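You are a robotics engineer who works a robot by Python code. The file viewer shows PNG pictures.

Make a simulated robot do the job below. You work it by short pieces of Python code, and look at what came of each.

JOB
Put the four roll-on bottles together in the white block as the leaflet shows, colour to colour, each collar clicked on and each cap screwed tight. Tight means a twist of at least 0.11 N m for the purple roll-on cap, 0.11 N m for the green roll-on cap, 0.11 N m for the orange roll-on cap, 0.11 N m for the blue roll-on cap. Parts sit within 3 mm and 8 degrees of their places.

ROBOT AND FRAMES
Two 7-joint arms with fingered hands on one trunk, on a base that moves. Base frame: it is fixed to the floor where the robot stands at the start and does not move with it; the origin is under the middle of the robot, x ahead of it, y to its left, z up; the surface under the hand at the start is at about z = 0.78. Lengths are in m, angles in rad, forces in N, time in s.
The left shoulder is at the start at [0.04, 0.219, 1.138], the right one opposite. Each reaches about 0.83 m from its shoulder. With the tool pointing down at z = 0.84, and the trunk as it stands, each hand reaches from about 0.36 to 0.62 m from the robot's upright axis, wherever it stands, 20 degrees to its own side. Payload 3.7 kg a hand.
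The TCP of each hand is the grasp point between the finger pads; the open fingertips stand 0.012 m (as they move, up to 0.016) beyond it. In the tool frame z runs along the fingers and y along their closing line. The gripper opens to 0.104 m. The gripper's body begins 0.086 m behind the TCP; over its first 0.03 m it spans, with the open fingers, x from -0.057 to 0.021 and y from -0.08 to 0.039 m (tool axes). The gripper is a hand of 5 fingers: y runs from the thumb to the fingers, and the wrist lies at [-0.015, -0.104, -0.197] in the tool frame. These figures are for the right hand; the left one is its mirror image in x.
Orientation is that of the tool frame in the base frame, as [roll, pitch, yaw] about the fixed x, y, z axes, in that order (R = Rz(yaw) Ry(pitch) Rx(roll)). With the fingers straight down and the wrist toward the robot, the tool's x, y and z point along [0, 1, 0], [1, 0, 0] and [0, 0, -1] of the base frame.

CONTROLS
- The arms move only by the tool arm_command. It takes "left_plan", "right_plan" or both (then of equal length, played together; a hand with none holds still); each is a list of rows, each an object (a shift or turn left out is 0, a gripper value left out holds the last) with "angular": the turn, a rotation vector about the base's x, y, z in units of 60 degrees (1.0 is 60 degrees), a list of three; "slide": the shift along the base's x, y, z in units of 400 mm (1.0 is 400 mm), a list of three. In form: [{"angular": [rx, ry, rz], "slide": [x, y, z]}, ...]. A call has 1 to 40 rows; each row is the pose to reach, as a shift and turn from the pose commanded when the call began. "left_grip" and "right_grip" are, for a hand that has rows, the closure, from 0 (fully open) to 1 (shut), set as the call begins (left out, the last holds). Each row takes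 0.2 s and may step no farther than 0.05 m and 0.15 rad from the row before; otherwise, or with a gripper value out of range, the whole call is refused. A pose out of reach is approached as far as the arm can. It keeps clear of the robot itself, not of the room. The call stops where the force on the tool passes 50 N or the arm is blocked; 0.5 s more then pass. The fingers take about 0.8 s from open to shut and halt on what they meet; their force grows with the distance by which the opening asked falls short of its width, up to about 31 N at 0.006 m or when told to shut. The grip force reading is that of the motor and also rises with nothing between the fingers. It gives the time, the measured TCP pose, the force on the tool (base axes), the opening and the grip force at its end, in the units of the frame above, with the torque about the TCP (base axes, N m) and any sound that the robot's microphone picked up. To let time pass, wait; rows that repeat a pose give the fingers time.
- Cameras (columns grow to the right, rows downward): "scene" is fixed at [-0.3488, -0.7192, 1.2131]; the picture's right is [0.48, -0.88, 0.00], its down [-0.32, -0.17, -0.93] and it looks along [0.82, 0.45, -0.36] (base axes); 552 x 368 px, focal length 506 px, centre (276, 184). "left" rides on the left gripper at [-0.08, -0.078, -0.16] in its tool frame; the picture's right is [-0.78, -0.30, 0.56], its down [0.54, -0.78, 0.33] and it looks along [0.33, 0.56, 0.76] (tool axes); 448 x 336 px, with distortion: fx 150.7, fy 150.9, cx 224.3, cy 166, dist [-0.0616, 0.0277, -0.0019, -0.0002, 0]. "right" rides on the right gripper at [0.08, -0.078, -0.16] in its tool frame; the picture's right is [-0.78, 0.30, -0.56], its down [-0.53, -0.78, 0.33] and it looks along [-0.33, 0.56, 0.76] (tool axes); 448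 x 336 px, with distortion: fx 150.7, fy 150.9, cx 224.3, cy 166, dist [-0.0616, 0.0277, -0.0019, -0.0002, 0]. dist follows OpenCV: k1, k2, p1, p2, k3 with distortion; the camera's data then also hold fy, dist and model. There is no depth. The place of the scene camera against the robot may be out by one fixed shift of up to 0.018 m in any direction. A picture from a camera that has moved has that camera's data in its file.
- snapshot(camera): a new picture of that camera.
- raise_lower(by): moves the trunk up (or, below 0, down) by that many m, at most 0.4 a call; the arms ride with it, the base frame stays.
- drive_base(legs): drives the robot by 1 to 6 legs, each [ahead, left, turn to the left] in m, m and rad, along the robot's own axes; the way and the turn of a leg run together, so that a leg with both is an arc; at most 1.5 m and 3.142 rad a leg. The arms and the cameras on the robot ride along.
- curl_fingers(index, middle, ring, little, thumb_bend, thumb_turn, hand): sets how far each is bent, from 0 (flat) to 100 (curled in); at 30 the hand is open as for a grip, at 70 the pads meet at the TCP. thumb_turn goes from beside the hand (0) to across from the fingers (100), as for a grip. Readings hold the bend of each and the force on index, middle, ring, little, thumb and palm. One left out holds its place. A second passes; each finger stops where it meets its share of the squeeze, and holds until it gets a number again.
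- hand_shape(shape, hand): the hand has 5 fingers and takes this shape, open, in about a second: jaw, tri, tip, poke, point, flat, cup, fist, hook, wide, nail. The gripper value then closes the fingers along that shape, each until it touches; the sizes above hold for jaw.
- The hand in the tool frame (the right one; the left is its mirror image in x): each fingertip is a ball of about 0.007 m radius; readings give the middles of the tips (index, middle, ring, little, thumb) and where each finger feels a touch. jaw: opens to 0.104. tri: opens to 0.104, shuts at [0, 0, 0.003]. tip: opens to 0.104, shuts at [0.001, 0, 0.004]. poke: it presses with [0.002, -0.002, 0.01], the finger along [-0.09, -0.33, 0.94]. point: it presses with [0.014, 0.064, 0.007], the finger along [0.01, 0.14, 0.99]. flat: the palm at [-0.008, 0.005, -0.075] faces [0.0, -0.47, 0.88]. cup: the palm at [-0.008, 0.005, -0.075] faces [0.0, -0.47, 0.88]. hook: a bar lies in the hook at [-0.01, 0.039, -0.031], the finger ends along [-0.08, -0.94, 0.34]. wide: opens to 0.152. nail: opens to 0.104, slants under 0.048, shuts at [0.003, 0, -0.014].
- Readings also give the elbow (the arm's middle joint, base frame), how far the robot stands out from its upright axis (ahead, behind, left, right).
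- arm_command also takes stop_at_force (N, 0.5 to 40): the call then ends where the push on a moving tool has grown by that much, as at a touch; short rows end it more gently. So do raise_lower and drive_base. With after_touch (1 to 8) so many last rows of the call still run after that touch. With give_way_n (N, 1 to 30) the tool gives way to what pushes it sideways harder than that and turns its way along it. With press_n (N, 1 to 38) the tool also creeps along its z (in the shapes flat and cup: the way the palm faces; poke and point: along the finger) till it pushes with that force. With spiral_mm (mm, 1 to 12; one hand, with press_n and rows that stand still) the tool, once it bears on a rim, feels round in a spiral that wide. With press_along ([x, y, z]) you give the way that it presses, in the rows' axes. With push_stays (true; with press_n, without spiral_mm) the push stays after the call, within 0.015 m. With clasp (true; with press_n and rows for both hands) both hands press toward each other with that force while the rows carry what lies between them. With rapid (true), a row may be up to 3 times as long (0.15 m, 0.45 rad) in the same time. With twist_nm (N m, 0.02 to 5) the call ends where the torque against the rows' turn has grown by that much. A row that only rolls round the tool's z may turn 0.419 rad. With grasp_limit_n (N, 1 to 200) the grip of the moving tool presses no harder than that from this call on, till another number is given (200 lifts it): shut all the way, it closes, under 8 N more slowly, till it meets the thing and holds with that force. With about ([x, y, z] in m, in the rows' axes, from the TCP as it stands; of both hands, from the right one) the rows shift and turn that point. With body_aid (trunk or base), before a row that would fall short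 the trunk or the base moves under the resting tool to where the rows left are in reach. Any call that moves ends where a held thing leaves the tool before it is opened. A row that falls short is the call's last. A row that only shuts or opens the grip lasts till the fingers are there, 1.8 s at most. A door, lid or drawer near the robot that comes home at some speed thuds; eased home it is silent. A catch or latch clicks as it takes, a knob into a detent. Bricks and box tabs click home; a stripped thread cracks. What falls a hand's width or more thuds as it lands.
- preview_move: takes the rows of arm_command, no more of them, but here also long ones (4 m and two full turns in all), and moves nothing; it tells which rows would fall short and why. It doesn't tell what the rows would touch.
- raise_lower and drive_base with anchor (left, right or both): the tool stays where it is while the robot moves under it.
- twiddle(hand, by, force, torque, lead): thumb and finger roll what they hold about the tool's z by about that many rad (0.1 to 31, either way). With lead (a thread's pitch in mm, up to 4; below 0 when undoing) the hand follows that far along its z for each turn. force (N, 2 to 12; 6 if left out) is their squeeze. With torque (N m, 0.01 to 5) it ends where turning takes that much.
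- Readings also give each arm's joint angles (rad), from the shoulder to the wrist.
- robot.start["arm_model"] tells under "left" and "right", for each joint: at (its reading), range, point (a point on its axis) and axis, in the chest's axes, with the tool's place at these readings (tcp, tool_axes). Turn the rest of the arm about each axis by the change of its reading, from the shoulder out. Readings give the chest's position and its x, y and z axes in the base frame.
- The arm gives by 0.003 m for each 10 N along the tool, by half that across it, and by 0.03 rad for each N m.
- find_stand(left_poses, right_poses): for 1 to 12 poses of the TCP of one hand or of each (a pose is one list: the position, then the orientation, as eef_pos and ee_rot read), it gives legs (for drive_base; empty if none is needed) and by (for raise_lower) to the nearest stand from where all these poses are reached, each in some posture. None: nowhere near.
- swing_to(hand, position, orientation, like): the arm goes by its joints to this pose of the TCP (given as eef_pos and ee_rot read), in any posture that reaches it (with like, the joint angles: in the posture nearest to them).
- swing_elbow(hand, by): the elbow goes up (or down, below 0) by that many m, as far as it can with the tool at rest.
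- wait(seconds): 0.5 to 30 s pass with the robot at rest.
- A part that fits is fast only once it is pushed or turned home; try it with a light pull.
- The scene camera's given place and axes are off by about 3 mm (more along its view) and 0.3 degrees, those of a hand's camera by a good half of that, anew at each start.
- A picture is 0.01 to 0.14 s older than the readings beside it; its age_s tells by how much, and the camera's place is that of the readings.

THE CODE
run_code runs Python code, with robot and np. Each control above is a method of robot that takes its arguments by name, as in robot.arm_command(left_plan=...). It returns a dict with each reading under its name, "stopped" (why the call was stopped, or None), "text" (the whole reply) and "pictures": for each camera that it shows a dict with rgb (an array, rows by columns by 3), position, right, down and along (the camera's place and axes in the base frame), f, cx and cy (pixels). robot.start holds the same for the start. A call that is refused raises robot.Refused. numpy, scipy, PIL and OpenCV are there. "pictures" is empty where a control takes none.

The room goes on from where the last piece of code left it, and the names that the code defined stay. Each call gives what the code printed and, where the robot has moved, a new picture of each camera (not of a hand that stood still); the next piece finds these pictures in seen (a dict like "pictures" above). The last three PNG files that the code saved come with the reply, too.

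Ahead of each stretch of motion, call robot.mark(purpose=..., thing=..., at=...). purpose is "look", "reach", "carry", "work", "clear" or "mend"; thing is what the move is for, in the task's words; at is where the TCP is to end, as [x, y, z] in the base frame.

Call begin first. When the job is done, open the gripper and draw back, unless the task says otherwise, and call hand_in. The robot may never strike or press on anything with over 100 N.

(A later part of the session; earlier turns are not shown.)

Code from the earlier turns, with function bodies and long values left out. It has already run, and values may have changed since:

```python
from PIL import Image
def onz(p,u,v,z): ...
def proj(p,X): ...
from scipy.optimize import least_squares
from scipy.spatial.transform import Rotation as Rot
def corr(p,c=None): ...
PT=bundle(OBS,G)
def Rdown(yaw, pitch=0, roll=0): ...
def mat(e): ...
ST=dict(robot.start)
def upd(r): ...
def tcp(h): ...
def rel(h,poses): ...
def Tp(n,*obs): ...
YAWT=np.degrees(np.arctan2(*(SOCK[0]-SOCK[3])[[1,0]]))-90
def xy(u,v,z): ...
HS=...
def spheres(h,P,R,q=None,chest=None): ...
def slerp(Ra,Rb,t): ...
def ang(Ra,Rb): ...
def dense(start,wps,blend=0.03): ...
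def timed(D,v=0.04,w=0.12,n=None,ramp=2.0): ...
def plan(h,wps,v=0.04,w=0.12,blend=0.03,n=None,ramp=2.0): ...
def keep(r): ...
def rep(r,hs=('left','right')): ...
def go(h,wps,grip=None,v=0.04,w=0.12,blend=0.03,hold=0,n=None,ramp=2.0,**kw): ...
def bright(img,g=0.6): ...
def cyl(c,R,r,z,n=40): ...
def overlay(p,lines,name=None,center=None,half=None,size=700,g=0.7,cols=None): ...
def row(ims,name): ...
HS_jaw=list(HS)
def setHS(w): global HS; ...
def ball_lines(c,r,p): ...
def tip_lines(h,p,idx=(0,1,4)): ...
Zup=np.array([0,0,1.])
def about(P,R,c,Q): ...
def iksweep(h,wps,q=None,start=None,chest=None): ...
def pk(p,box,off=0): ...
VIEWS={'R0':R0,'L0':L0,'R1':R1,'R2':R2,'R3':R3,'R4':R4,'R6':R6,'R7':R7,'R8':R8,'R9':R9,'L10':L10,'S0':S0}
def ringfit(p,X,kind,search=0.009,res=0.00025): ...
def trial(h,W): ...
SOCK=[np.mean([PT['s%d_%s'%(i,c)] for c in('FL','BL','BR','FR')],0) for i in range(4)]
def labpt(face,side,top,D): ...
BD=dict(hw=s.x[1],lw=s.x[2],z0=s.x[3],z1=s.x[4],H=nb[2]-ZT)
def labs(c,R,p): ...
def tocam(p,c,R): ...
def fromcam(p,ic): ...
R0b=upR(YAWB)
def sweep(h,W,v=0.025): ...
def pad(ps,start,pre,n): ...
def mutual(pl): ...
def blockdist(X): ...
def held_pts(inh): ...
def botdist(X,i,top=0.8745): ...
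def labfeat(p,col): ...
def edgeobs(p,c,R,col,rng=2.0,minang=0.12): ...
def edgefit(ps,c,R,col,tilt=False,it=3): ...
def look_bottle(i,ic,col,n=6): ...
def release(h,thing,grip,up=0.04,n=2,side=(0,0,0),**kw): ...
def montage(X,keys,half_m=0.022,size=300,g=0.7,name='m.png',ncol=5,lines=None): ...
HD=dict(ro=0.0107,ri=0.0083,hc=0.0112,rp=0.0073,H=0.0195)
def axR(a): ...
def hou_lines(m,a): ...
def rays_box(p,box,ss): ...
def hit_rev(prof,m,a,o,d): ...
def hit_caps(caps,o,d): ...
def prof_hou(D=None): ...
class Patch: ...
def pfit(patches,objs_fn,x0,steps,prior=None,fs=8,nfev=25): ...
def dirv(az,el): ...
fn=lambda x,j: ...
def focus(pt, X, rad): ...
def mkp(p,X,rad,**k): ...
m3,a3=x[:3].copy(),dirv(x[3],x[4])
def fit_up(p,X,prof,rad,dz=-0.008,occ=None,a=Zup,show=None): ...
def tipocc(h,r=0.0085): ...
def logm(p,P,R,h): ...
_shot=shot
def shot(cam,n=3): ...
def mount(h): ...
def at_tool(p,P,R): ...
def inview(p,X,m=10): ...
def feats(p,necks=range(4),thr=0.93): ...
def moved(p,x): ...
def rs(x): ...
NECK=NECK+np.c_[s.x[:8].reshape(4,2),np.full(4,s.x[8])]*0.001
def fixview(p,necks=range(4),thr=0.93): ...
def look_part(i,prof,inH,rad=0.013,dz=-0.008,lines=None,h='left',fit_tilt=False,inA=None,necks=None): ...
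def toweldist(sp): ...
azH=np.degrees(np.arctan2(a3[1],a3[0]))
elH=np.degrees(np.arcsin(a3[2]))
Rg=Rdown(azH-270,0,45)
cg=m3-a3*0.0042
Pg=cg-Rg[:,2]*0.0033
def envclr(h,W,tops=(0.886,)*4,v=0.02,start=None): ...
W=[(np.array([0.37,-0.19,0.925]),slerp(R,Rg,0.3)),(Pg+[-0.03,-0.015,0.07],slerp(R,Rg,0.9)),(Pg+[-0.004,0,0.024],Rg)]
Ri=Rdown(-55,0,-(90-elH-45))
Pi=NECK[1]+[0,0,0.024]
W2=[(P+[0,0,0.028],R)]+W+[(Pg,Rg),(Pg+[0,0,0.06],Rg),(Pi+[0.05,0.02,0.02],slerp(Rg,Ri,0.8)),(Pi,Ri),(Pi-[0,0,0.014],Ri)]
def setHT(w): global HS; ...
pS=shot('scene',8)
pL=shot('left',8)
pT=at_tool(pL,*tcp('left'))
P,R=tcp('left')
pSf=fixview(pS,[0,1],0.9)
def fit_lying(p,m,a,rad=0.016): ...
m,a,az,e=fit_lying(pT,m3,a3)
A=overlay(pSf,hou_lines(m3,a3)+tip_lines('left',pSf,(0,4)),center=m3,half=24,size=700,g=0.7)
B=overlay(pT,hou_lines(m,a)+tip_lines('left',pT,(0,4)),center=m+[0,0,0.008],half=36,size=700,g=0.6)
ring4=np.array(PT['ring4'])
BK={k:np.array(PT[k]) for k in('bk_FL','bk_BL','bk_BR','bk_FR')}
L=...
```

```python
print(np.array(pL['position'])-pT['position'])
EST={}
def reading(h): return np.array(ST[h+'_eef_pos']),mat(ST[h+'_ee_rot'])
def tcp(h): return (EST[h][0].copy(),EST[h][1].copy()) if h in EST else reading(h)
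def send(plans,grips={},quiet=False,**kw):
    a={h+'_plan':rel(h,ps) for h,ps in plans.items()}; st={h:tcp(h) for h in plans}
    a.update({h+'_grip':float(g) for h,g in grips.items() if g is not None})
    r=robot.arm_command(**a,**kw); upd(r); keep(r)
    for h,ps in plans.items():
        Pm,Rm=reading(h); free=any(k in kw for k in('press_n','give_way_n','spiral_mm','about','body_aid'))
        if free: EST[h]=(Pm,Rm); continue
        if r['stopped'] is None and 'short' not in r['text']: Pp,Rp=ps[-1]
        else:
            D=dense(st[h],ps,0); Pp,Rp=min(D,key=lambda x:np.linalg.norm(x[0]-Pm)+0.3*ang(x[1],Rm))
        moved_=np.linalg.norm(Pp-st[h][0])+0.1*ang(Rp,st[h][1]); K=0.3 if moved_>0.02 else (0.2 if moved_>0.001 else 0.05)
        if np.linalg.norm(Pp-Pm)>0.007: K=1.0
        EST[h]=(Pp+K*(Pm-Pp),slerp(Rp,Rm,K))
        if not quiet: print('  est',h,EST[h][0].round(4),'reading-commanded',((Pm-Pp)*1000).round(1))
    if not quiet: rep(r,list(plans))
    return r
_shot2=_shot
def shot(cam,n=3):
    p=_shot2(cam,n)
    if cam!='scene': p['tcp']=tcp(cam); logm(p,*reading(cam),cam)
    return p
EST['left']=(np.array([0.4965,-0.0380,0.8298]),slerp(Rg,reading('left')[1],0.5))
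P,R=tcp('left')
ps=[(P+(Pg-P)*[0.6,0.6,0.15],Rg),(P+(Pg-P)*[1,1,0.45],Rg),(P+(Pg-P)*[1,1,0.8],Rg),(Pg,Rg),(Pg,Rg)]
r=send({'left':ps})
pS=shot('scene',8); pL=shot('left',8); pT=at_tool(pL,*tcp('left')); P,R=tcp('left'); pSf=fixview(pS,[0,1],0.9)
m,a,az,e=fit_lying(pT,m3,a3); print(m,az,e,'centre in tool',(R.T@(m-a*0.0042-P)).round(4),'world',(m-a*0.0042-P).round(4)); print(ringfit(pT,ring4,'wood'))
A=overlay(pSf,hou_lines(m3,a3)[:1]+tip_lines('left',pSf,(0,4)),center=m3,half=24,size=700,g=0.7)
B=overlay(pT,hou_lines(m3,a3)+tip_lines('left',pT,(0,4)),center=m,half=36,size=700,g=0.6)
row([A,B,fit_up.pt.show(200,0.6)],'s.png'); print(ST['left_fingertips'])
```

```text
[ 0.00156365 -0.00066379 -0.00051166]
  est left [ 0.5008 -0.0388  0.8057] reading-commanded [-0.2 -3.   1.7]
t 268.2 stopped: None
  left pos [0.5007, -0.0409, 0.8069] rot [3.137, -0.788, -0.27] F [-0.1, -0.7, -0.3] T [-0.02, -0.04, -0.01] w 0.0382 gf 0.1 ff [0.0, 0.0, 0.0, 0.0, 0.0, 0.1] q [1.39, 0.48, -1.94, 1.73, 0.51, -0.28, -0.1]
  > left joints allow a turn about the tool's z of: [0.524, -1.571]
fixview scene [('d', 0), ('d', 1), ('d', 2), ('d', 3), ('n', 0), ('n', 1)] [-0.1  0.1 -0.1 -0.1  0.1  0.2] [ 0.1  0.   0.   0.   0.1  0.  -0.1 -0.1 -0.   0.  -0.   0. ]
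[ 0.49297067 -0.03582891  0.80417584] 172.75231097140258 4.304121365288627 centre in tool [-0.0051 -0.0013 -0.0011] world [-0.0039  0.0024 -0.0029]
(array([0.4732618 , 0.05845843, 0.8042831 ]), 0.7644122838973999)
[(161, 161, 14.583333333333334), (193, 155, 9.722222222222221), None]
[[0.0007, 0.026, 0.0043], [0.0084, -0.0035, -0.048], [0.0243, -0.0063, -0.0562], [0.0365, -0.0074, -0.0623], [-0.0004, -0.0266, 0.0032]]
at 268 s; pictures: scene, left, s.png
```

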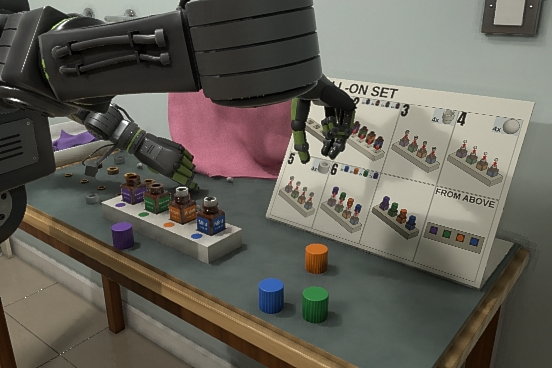

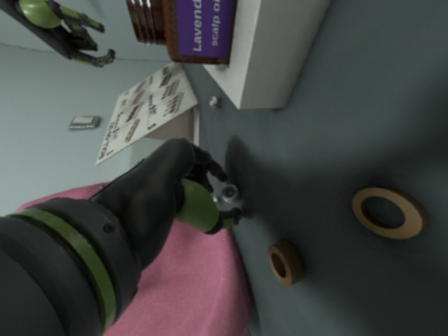

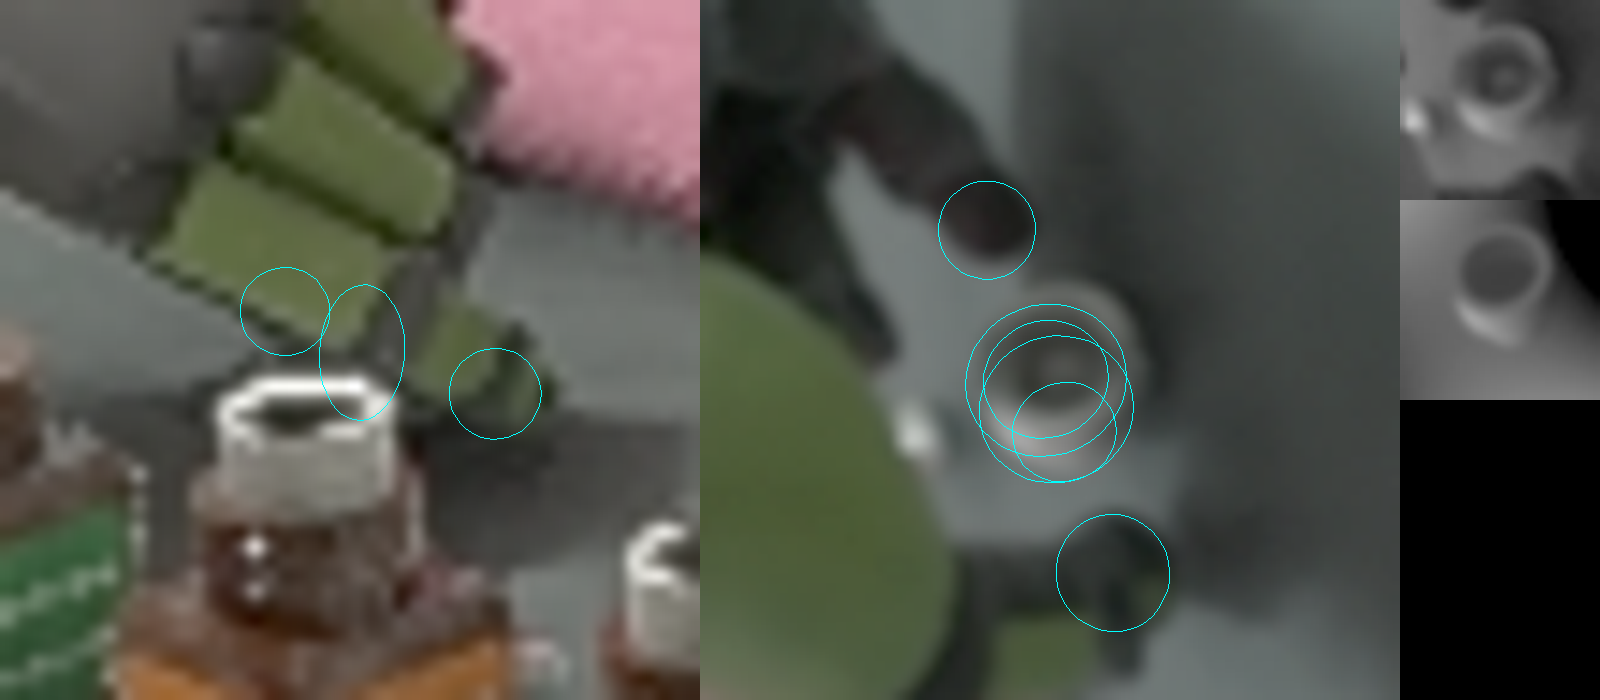

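```python
L=[cyl(ring4,np.eye(3),0.0138,0)]+hou_lines(m3,a3)[:1]+[ball_lines(PT['ballD'],0.0083,pT),ball_lines(PT['ballC'],0.0083,pT)]
im=Image.fromarray(bright(pT['rgb'],0.6)).crop((150,10,330,300)).resize((180*5,290*5),Image.BICUBIC); im.save('l.png')
```

```text
at 268 s; pictures: l.png
```

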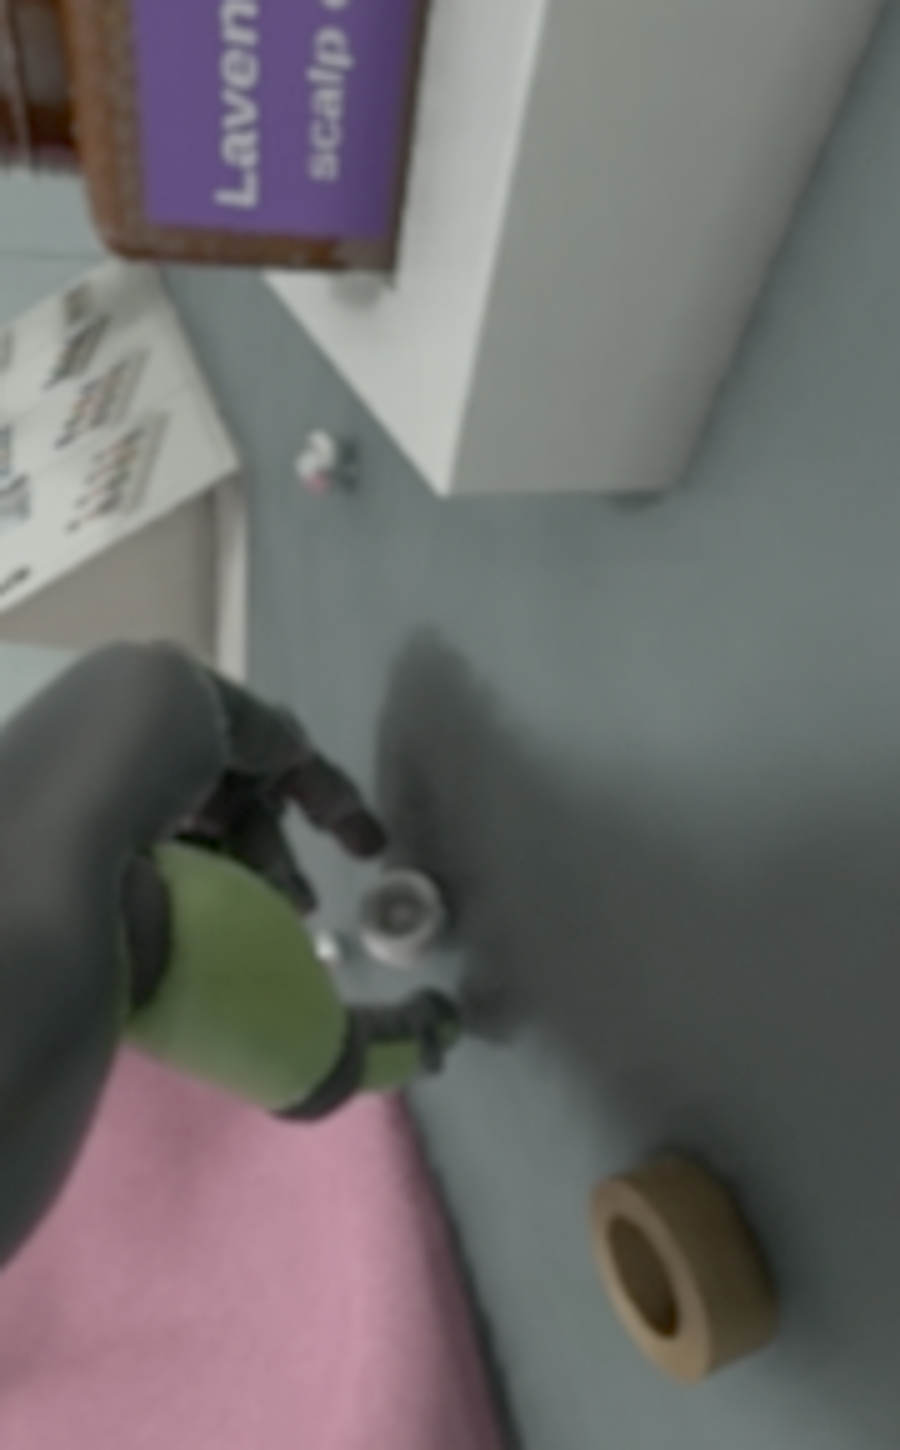

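```python
def pnp(p,obs,sp=2.5,sr=4.0):
    def rs(y):
        q=moved(p,y*0.001); return np.concatenate([y/np.array([sp]*3+[sr]*3)*0.5]+[(proj(q,X)[0]-u)*w for X,u,w in obs])
    s=least_squares(rs,np.zeros(6),loss='soft_l1',f_scale=0.7); print('pnp',s.x.round(1),s.fun[6:].round(1)); return moved(p,s.x*0.001)
def tool_of(q,p):
    # TCP pose that goes with the refined view q of the picture p (p = at_tool view)
    P,R=p['tcp']; return fromcam(q,tocam(p,P,R))
px=lambda u,v:np.array([150+u/5-0.5,10+v/5-0.5])
mpx=proj(corr(pT),m)[0]
cP0=SOCK[0]-[0,0,0.025]+[0.0002,-0.0005,0]
obs=[(BK['bk_BL'],px(442,494),1),(BK['bk_BL']*[1,1,0]+[0,0,0.792],px(680,487),0.4),(np.array([0.4797,0.0547,0.8043]),px(645,1275),1),(np.array(PT['ballD']),px(322,462),0.7),(m3,mpx,1.5),(cP0+R0b@labpt(1,-1,1,BD),px(148,222),0.5),(cP0+R0b@labpt(1,-1,0,BD),px(386,240),0.5)]
q=pnp(pT,obs); Pq,Rq=tool_of(q,pT); print(Pq.round(4),tcp('left')[0].round(4),reading('left')[0]); cg=m3-a3*0.0042; print('cup centre in tool',(Rq.T@(cg-Pq)).round(4),'axis',(Rq.T@a3).round(3))
```

```text
pnp [ 3.1 -2.3  2.6  0.6  1.1 -0.8] [-0.3  1.   0.4  0.5 -0.5 -1.5 -0.1 -0.1  2.7  3.   0.  -1.7 -0.1 -1.6]
[ 0.5038 -0.0412  0.8081] [ 0.5008 -0.0388  0.8057] [ 0.5007 -0.0409  0.8069]
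cup centre in tool [-0.0047 -0.0024  0.0027] axis [-0.446  0.001 -0.895]
at 268 s; pictures: none, as the robot has not moved
```

```python
m,a,az,e=fit_lying(q,m3,a3); print(m,az,e,mpx,proj(q,m)[0]); m_=onz(q,229.5,191.5,0.8042); print(m_)
cg=(m+m_)/2-a3*0.0042; off=Rq.T@(cg-Pq)-[0,0,0.0035]; print('move in tool',off.round(4),'world',(Rq@off).round(4))
P,R=tcp('left'); P1=P+R@off
r=send({'left':[(P1,R)]*2})
pL=shot('left',8); pT=at_tool(pL,*tcp('left')); P,R=tcp('left')
aT=Rq.T@a3; mT=np.array([0,0,0.0035])+aT*0.0042
B=overlay(pT,hou_lines(P+R@mT,R@aT)[:2]+tip_lines('left',pT,(0,4)),center=P,half=30,size=760,g=0.55); A=overlay(pT,[],center=P,half=30,size=760,g=0.55)
row([A,B],'s.png')
```

```text
[ 0.50196112 -0.04291721  0.80417584] 173.5514561275331 4.321836110422523 [228.8907189  190.77364694] [228.93661365 191.12238561]
[ 0.50080934 -0.04109654  0.8042    ]
move in tool [-0.0024  0.0015  0.0015] world [-0.001  -0.0013 -0.0027]
  est left [ 0.5001 -0.0404  0.8032] reading-commanded [ 1.3 -1.9  1.2]
t 268.8 stopped: None
  left pos [0.5012, -0.0419, 0.8041] rot [3.139, -0.785, -0.271] F [0.5, 0.5, 0.5] T [0.01, 0.01, -0.01] w 0.0382 gf 0.0 ff [0.0, 0.0, 0.0, 0.0, 0.0, 0.0] q [1.37, 0.48, -1.94, 1.73, 0.5, -0.28, -0.1]
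  > left joints allow a turn about the tool's z of: [0.524, -1.571]
[(196, 164, 12.666666666666666), (196, 164, 12.666666666666666)]
at 269 s; pictures: scene, left, s.png
```

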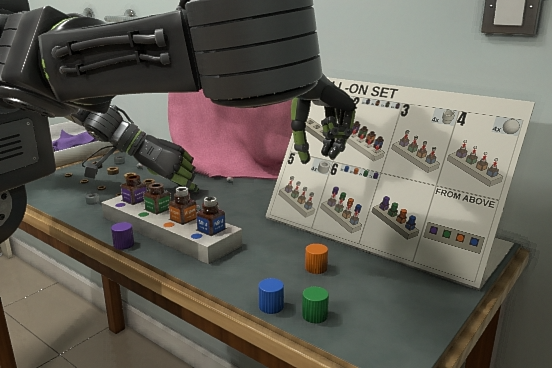

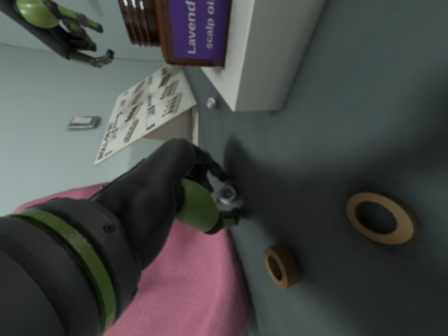

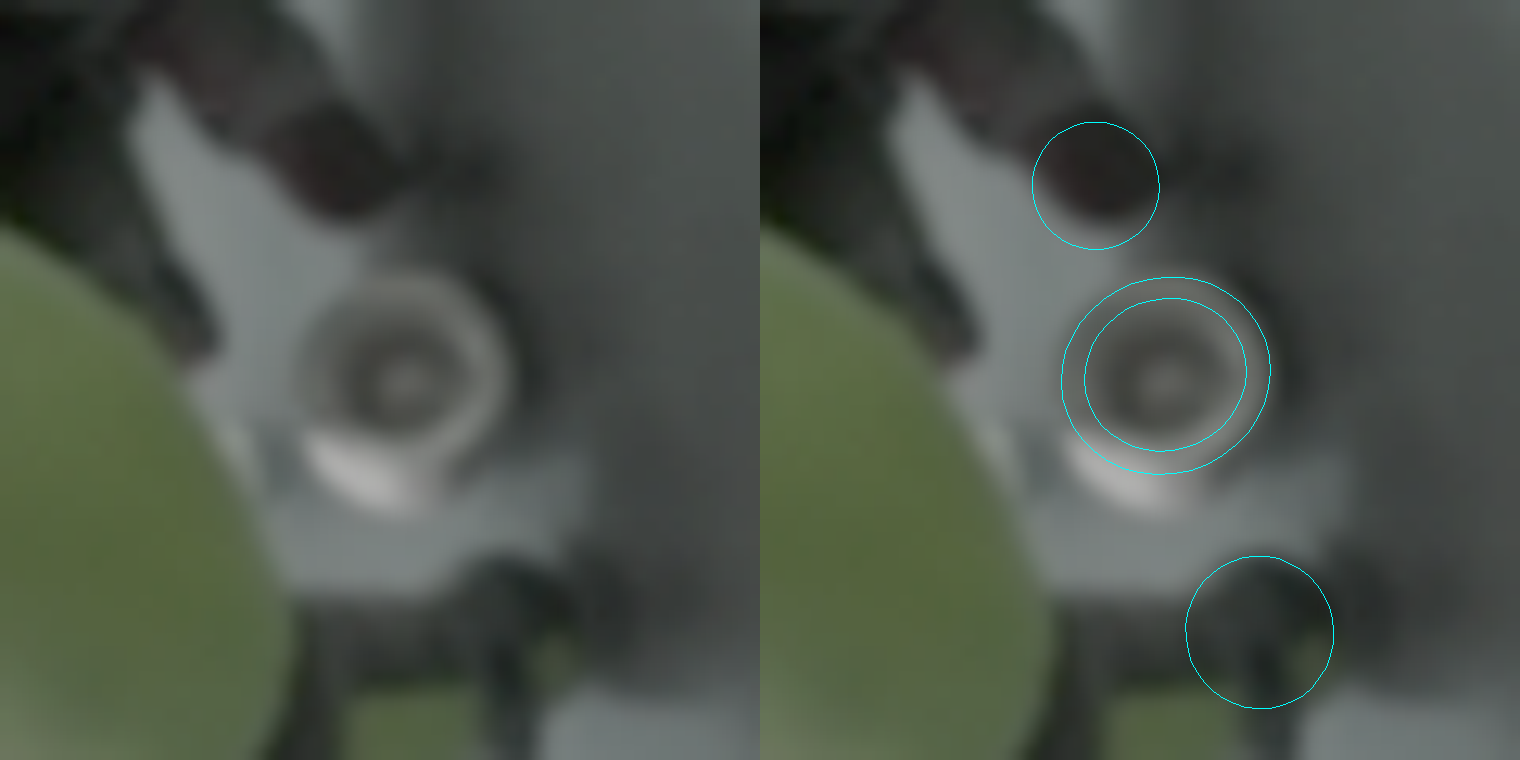

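```python
P,R=tcp('left')
r=send({'left':[(P,R)]*5},{'left':1.0},grasp_limit_n=7); print(r['left_fingertips'])
pL=shot('left',8); pT=at_tool(pL,*tcp('left')); P,R=tcp('left')
B=overlay(pT,hou_lines(P+R@mT,R@aT)[:2]+tip_lines('left',pT,(0,4)),center=P,half=30,size=760,g=0.55); A=overlay(pT,[],center=P,half=30,size=760,g=0.55)
row([A,B],'s.png')
```

```text
est left [ 0.5002 -0.0405  0.8032] reading-commanded [ 1.2 -1.4  1.1]
t 271.1 stopped: None
  left pos [0.5013, -0.0418, 0.8043] rot [3.139, -0.785, -0.271] F [0.06, 0.2, 0.04] T [0.01, -0.01, -0.01] w 0.0183 gf 7.5 ff [6.4, 0.1, 0.0, 0.1, 6.3, 0.1] q [1.37, 0.48, -1.94, 1.73, 0.5, -0.28, -0.1]
  > left_touch: [[-0.0018, 0.011, 0.0035], -, -, -, [-0.0007, -0.0102, 0.0021]]
  > left joints allow a turn about the tool's z of: [0.524, -1.571]
[[-0.0018, 0.015, 0.0037], [0.008, -0.0045, -0.0573], [0.0242, -0.006, -0.0652], [0.0368, -0.007, -0.069], [-0.0002, -0.016, 0.003]]
[(196, 164, 12.666666666666666), (196, 164, 12.666666666666666)]
at 271 s; pictures: scene, left, s.png
```

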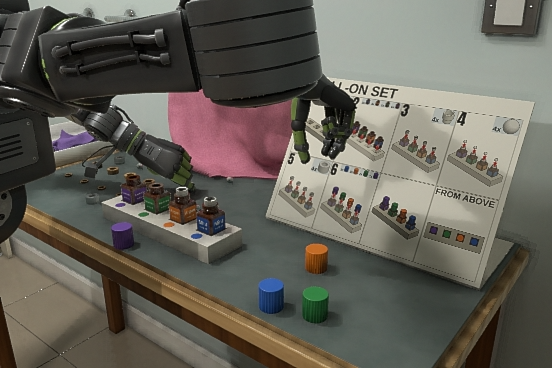

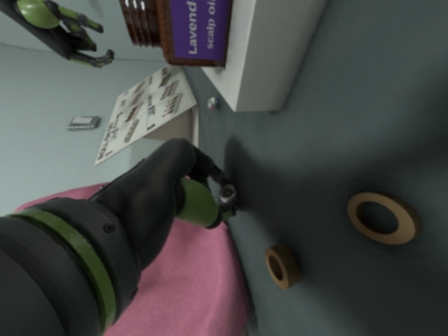

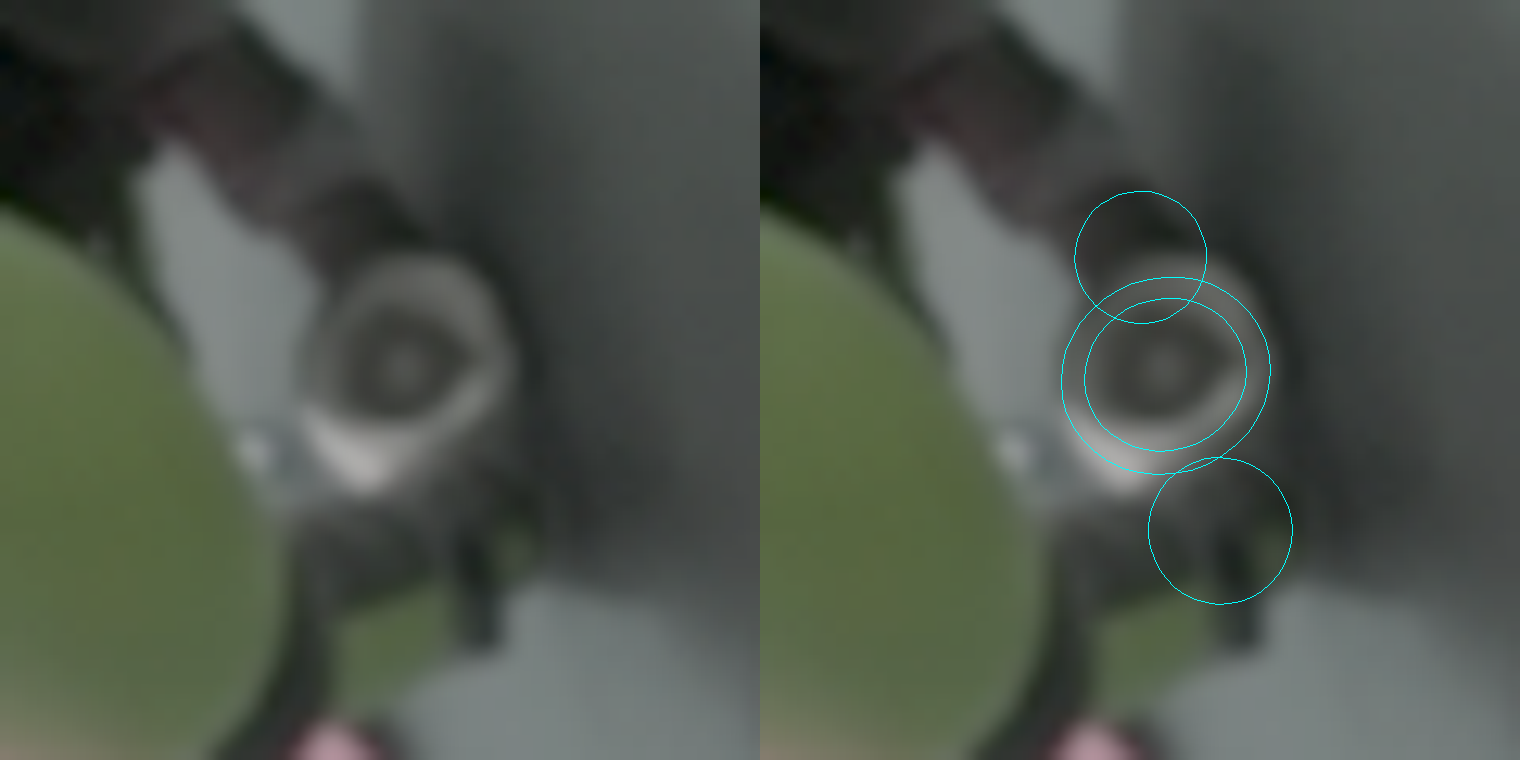

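```python
P,R=tcp('left'); inA=aT.copy(); inH=mT+[0,0.001,0]
def upright(inA,yaw):
    R=Rdown(yaw); v=R@inA; return Rot.from_rotvec(np.cross(v,Zup)/np.linalg.norm(np.cross(v,Zup))*np.arccos(v@Zup)).as_matrix()@R
Ri=upright(inA,-55); Pi=NECK[1]+[0,0,0.005+HD['H']]-Ri@inH; print(Pi,Ri.round(2))
setHT(0.02)
W=[(P+[-0.003,0,0.05],R),(np.array([0.43,-0.06,0.905]),slerp(R,Ri,0.5)),(Pi+[0.012,0.004,0.018],slerp(R,Ri,0.97)),(Pi,Ri)]
trial('left',W); print(envclr('left',W,tops=(0.8745,0.8745,0.886,0.886)))
robot.mark(purpose='carry',thing='white housing',at=(Pi-[0,0,0.014]).tolist())
r=go('left',W,v=0.04,hold=2)
X3,XL=look_part(1,prof_hou(),inH,inA=inA,necks=[0])
```

```text
[ 0.3318192  -0.10322107  0.89789296] [[ 0.73  0.57 -0.37]
 [ 0.51 -0.82 -0.26]
 [-0.45  0.   -0.89]]
16 every row is in reach | q [ 1.61  0.4  -1.87  1.98  1.37 -0.53  0.87] 0.0002 0.012 ('table', 3)
(np.float64(0.0132), 'b1', 3, 16, 17)
  est left [ 0.3316 -0.1031  0.8988] reading-commanded [-0.6  0.5  3. ]
t 274.8 stopped: None
  left pos [0.3312, -0.1027, 0.9009] rot [-3.139, 0.462, 0.61] F [-0.14, -0.15, -0.36] T [0.0, -0.01, -0.03] w 0.0183 gf 7.4 ff [6.2, 0.0, 0.1, 0.1, 6.4, 0.0] q [1.64, 0.4, -1.87, 1.99, 1.38, -0.53, 0.88]
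  > left_touch: [[-0.0007, 0.0107, 0.0027], -, -, -, [0.0003, -0.01, 0.0029]]
  > left joints allow a turn about the tool's z of: [0.0, -2.967]
fixview scene [('d', 0), ('d', 1), ('d', 2), ('d', 3), ('n', 0)] [-0.1  0.1 -0.1  0.1  0.3  0. ] [ 0.   0.   0.  -0.   0.   0.  -0.1 -0.  -0.   0. ]
fixview left [('d', 0), ('d', 1), ('d', 2), ('d', 3)] [ 0.6  0.5  0.5  0.3 -0.6 -1. ] [-0.2  0.  -0.  -0.   0.1 -0.   0.1  0. ]
pred [ 0.4  0.7 26.2] left [ 1.5  0.5 26.2] scene shift [-2.1 -0.3] tri [ 0.6  1.4 27.1] err 1.7 res 5.8 13.9
[(137, 162, 19.444444444444443), (203, 170, 13.461538461538462)]
[(137, 162, 14.444444444444445), (203, 170, 10.0), None, None]
at 275 s; pictures: scene, left, s.png, l.png
```

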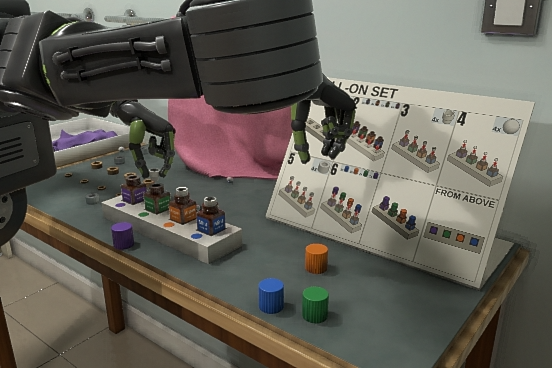

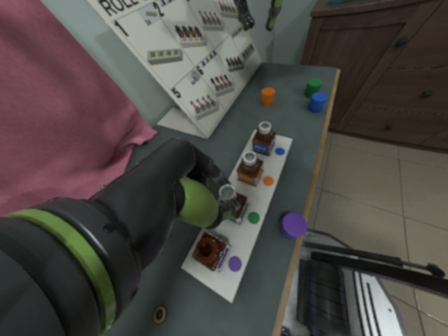

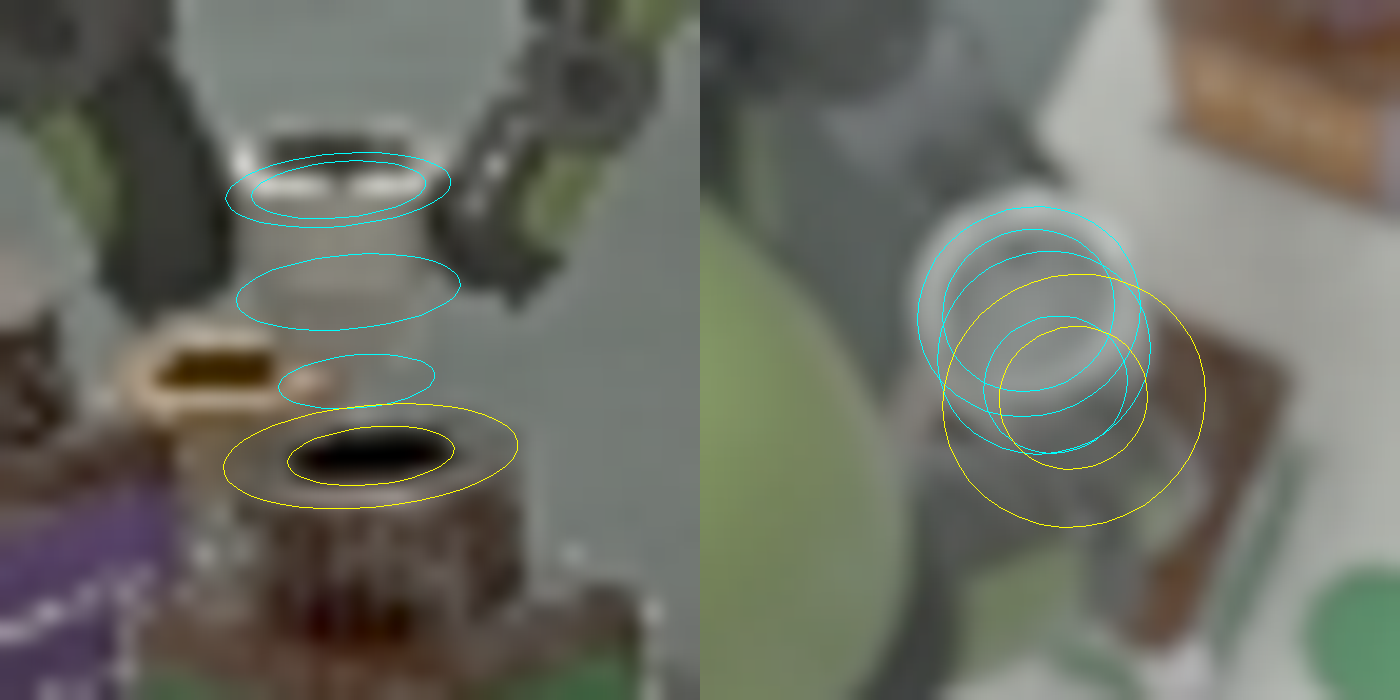

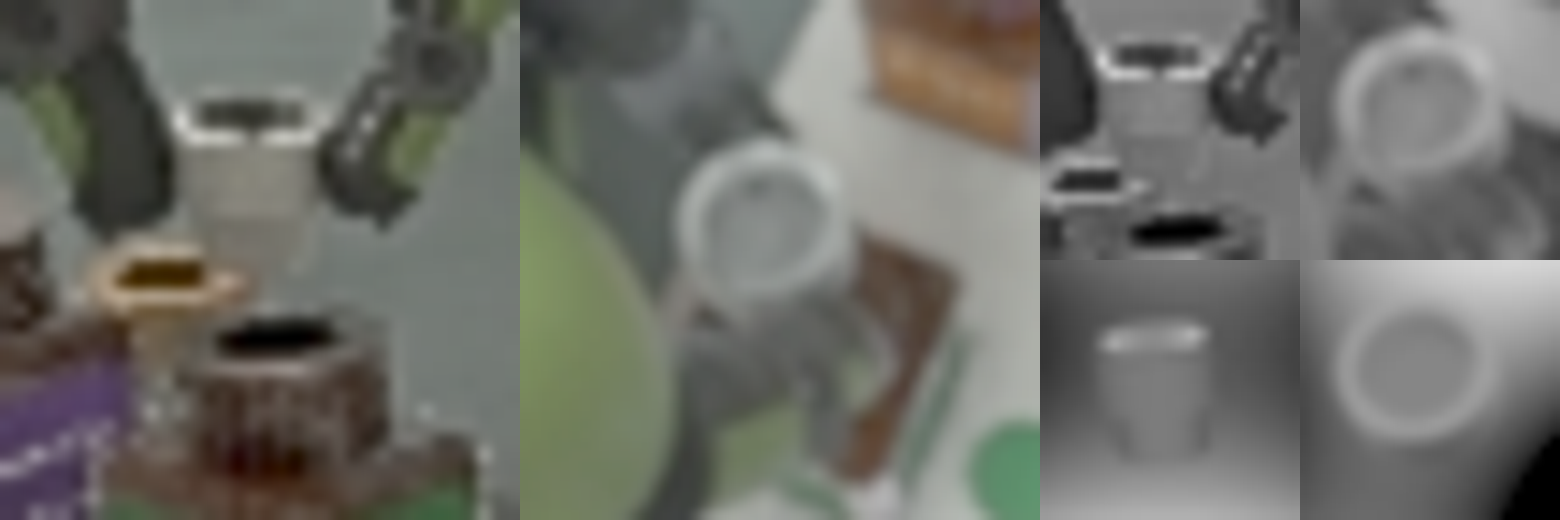

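```python
pSf,pLf=look_part.v
X0=Tp('rim',pk(pSf,(137,162,19.444))(335,160),pk(pLf,(203,170,13.4615),700)(1025,300)); print(((X0-NECK[1])*1000).round(1))
def fit_held(pSf,pLf,X0,prof,rad=0.0125,dz=-0.008,w=3.0):
    PS=[mkp(pSf,X0+Zup*dz,rad),mkp(pLf,X0+Zup*dz*0.6,rad)]
    y,e=pfit(PS,lambda x,j:[(prof,x[:3],np.array([x[3],x[4],1.]))],list(X0)+[0,0],[0.0004]*3+[0.03]*2,prior=lambda x:x[3:]*57*w); fit_held.PS=PS
    a=np.array([y[3],y[4],1.]); return y[:3],a/np.linalg.norm(a)
X,a=fit_held(pSf,pLf,X0,prof_hou()); print(((X-NECK[1])*1000).round(1),a.round(3),'plug',((X-a*HD['H']-NECK[1])*1000).round(1))
L=hou_lines(X,a)+[cyl(NECK[1],np.eye(3),0.0079,0)]; cols=[(0,255,255)]*4+[(255,255,0)]
A=overlay(pSf,L,center=NECK[1]+[0,0,0.015],half=16,size=700,g=0.9,cols=cols); B=overlay(pLf,L,center=NECK[1]+[0,0,0.02],half=22,size=700,g=0.8,cols=cols); row([A,B],'s.png')
im=overlay(pSf,[],center=NECK[1]+[0,0,0.015],half=16,size=700,g=1.0); arr=np.array(im).astype(float); arr=np.clip((arr-80)*4,0,255).astype(np.uint8)
row([Image.fromarray(arr)]+[p.show(300) for p in fit_held.PS],'l.png')
```

```text
rim [ 0.3316 -0.1033  0.9042] uv [ 0.3444 -0.0452  0.9042] [0.0001 0.0001]
[ 0.5  1.6 30. ]
[ 0.4  1.7 30.5] [ 0.07  -0.031  0.997] plug [-0.9  2.3 10.7]
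[(139, 162, 21.875), (206, 172, 15.909090909090908)]
[None, None, None]
at 275 s; pictures: s.png, l.png
```

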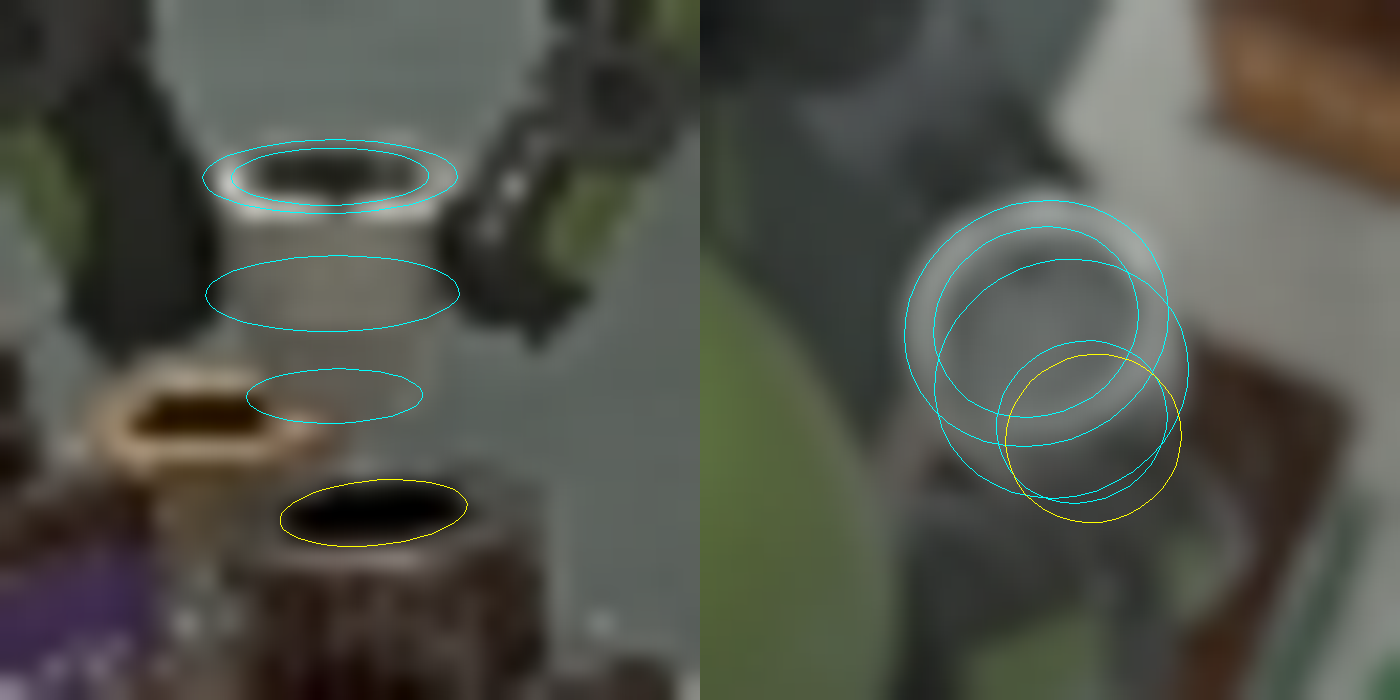

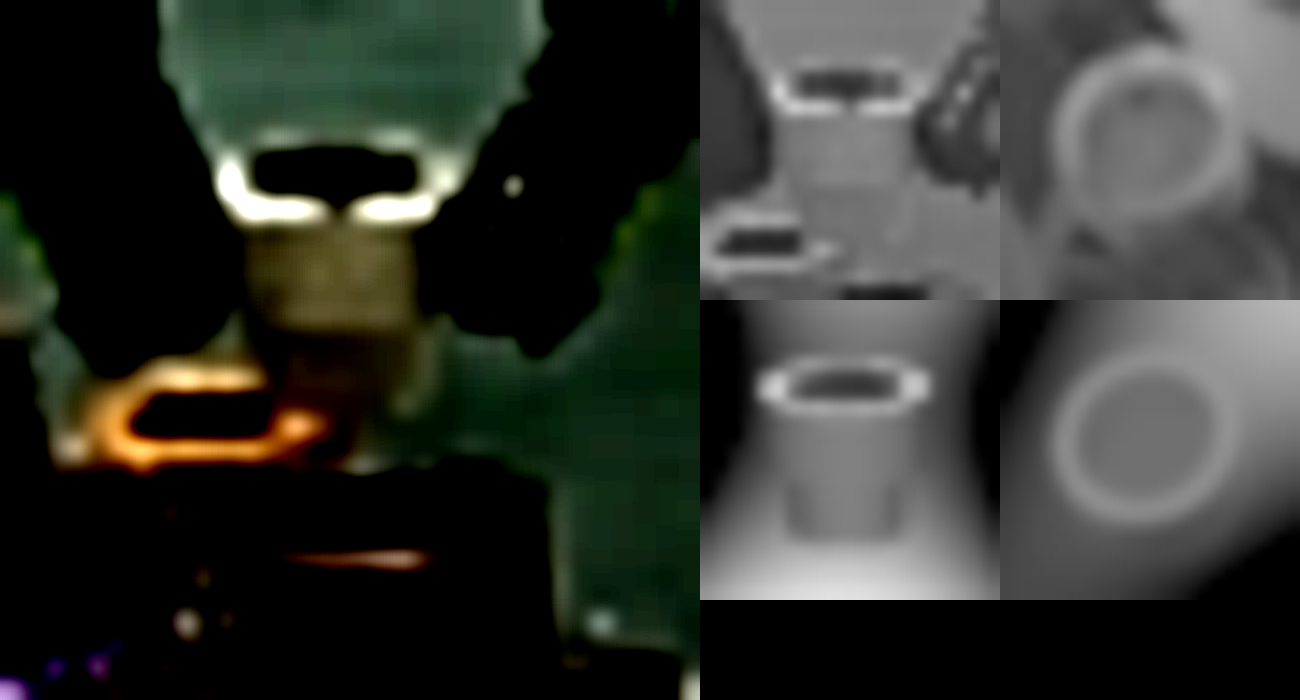

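```python
P,R=tcp('left'); a_=np.array([0.055,-0.03,1]); a_/=np.linalg.norm(a_); plug=X-a_*HD['H']
Q=Rot.from_rotvec(np.cross(a_,Zup)).as_matrix()
inH=R.T@(X-tool_of(pLf,at_tool(pLf,P,R))[0]) if False else None
pT=at_tool(pLf,P,R); Pq,Rq=fromcam(pLf,tocam(pT,P,R)); inH=Rq.T@(X-Pq); inA=Rq.T@a_; print(inH,inA)
P1,R1=about(P,R,plug+(P-Pq),Q); P1=P1+(NECK[1]-plug)*[1,1,0]
ps=[(P1-[0,0,z],R1) for z in (0.003,0.007,0.010,0.013,0.016,0.019,0.0215)]
r=send({'left':ps},stop_at_force=2.5); print(tcp('left')[0]-P1)
X3,XL=look_part(1,prof_hou(),inH,inA=inA,necks=[0])
```

```text
[-0.00324206  0.00022877 -0.00427945] [-0.41970644  0.05579169 -0.90594359]
  est left [ 0.3315 -0.1049  0.8838] reading-commanded [-0.1 -0.1  0. ]
t 276.7 stopped: stopped in row 7 (left hand): the force on the tool changed by as much as was asked; the commanded pose now lies on the row's line, as far along as the tool got
  left pos [0.3314, -0.105, 0.8838] rot [3.084, 0.435, 0.587] F [-0.2, -0.1, 1.3] T [0.0, 0.01, 0.03] w 0.0181 gf 7.1 ff [5.9, 0.0, 0.1, 0.0, 7.2, 0.0] q [1.58, 0.4, -1.89, 2.01, 1.18, -0.5, 0.98]
  > left_touch: [[0.0003, 0.0105, 0.0032], -, -, -, [-0.0013, -0.0115, 0.004]]
  > left joints allow a turn about the tool's z of: [0.175, -2.967]
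  > stopped in row 7 (left hand): the force on the tool changed by as much as was asked; the commanded pose now lies on the row's line, as far along as the tool got
[-2.23326613e-05 -3.13973511e-05 -1.50659816e-02]
fixview scene [('d', 0), ('d', 1), ('d', 2), ('d', 3)] [-0.   0.1 -0.1  0.1  0.2  0.1] [ 0.  0.  0. -0. -0.  0. -0.  0.]
fixview left [('d', 0), ('d', 2), ('d', 3)] [ 0.5  0.2  0.1  0.2 -0.5 -0.7] [-0.1 -0.  -0.   0.   0.1  0. ]
pred [-0.1 -0.4 15. ] left [-0.4 -1.5 15. ] scene shift [0.8 0.6] tri [-0.1 -1.9 14.2] err 0.3 res 6.8 12.7
[(137, 162, 19.444444444444443), (201, 167, 13.461538461538462)]
[(137, 162, 14.444444444444445), (201, 167, 10.0), None, None]
at 277 s; pictures: scene, left, s.png, l.png
```

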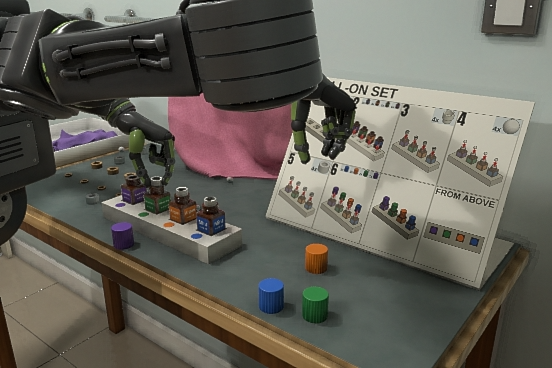

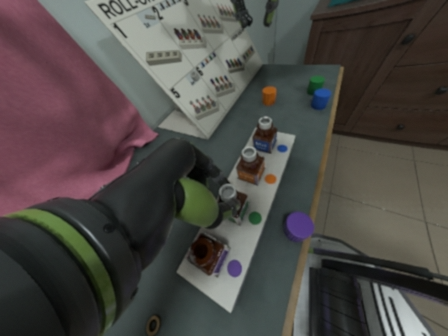

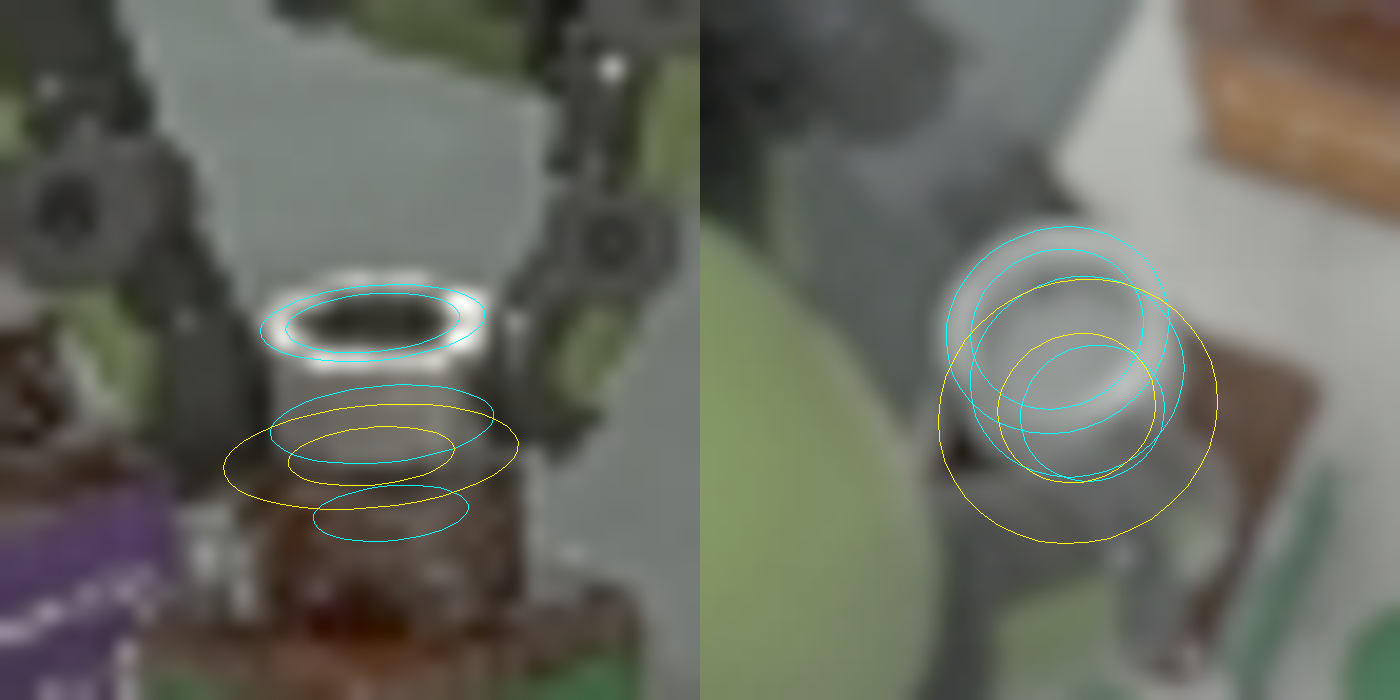

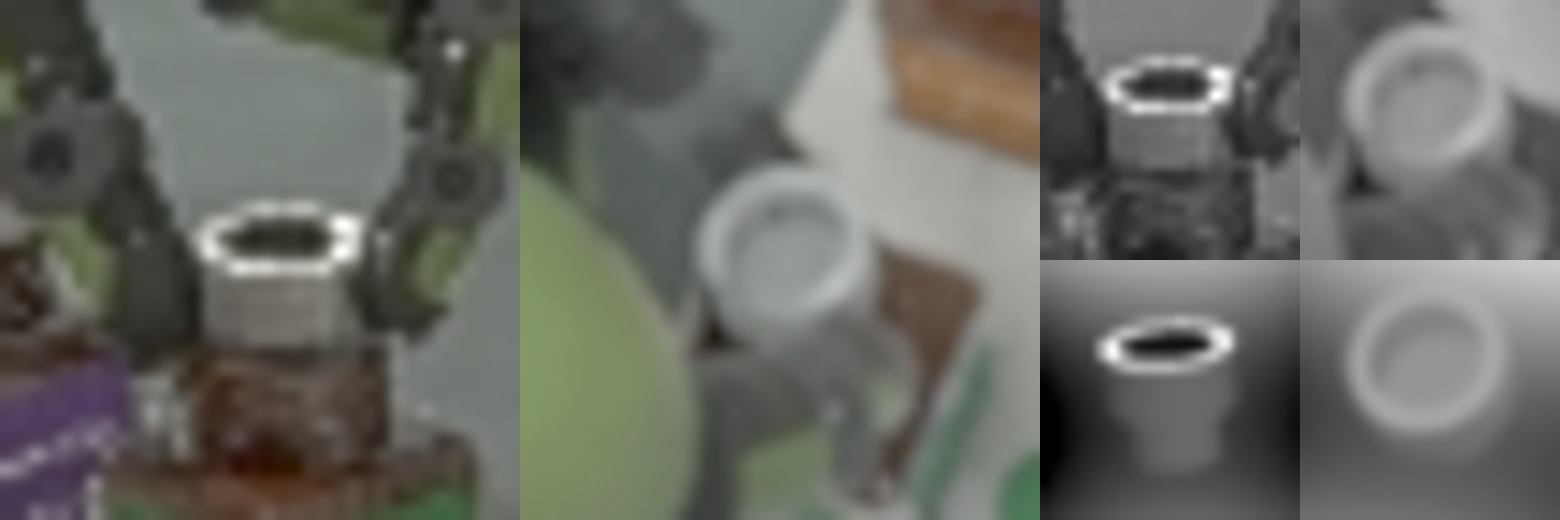

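```python
c2h=np.array(PT['hou2']); a2=dirv(YAWT,0)
keys=['Lh1','Lh2','Lh3','Lp2','S0','R8','R6','R2']
montage(c2h,keys,size=380,name='l.png',half_m=0.024,ncol=4,g=0.9)
# edges of the mat and wall as seen from close by
def edge_lines(p): return [np.array([xy(u,v,z) for v in np.linspace(0.22,0.33,6)]) for u,z in((0.689,0.792),(0.718,0.781))]
m2=c2h+a2*0.008
montage(c2h,keys,size=380,name='s.png',half_m=0.024,ncol=4,g=0.9,lines=lambda p:hou_lines(m2,a2)+edge_lines(p));
```

```text
at 277 s; pictures: l.png, s.png
```

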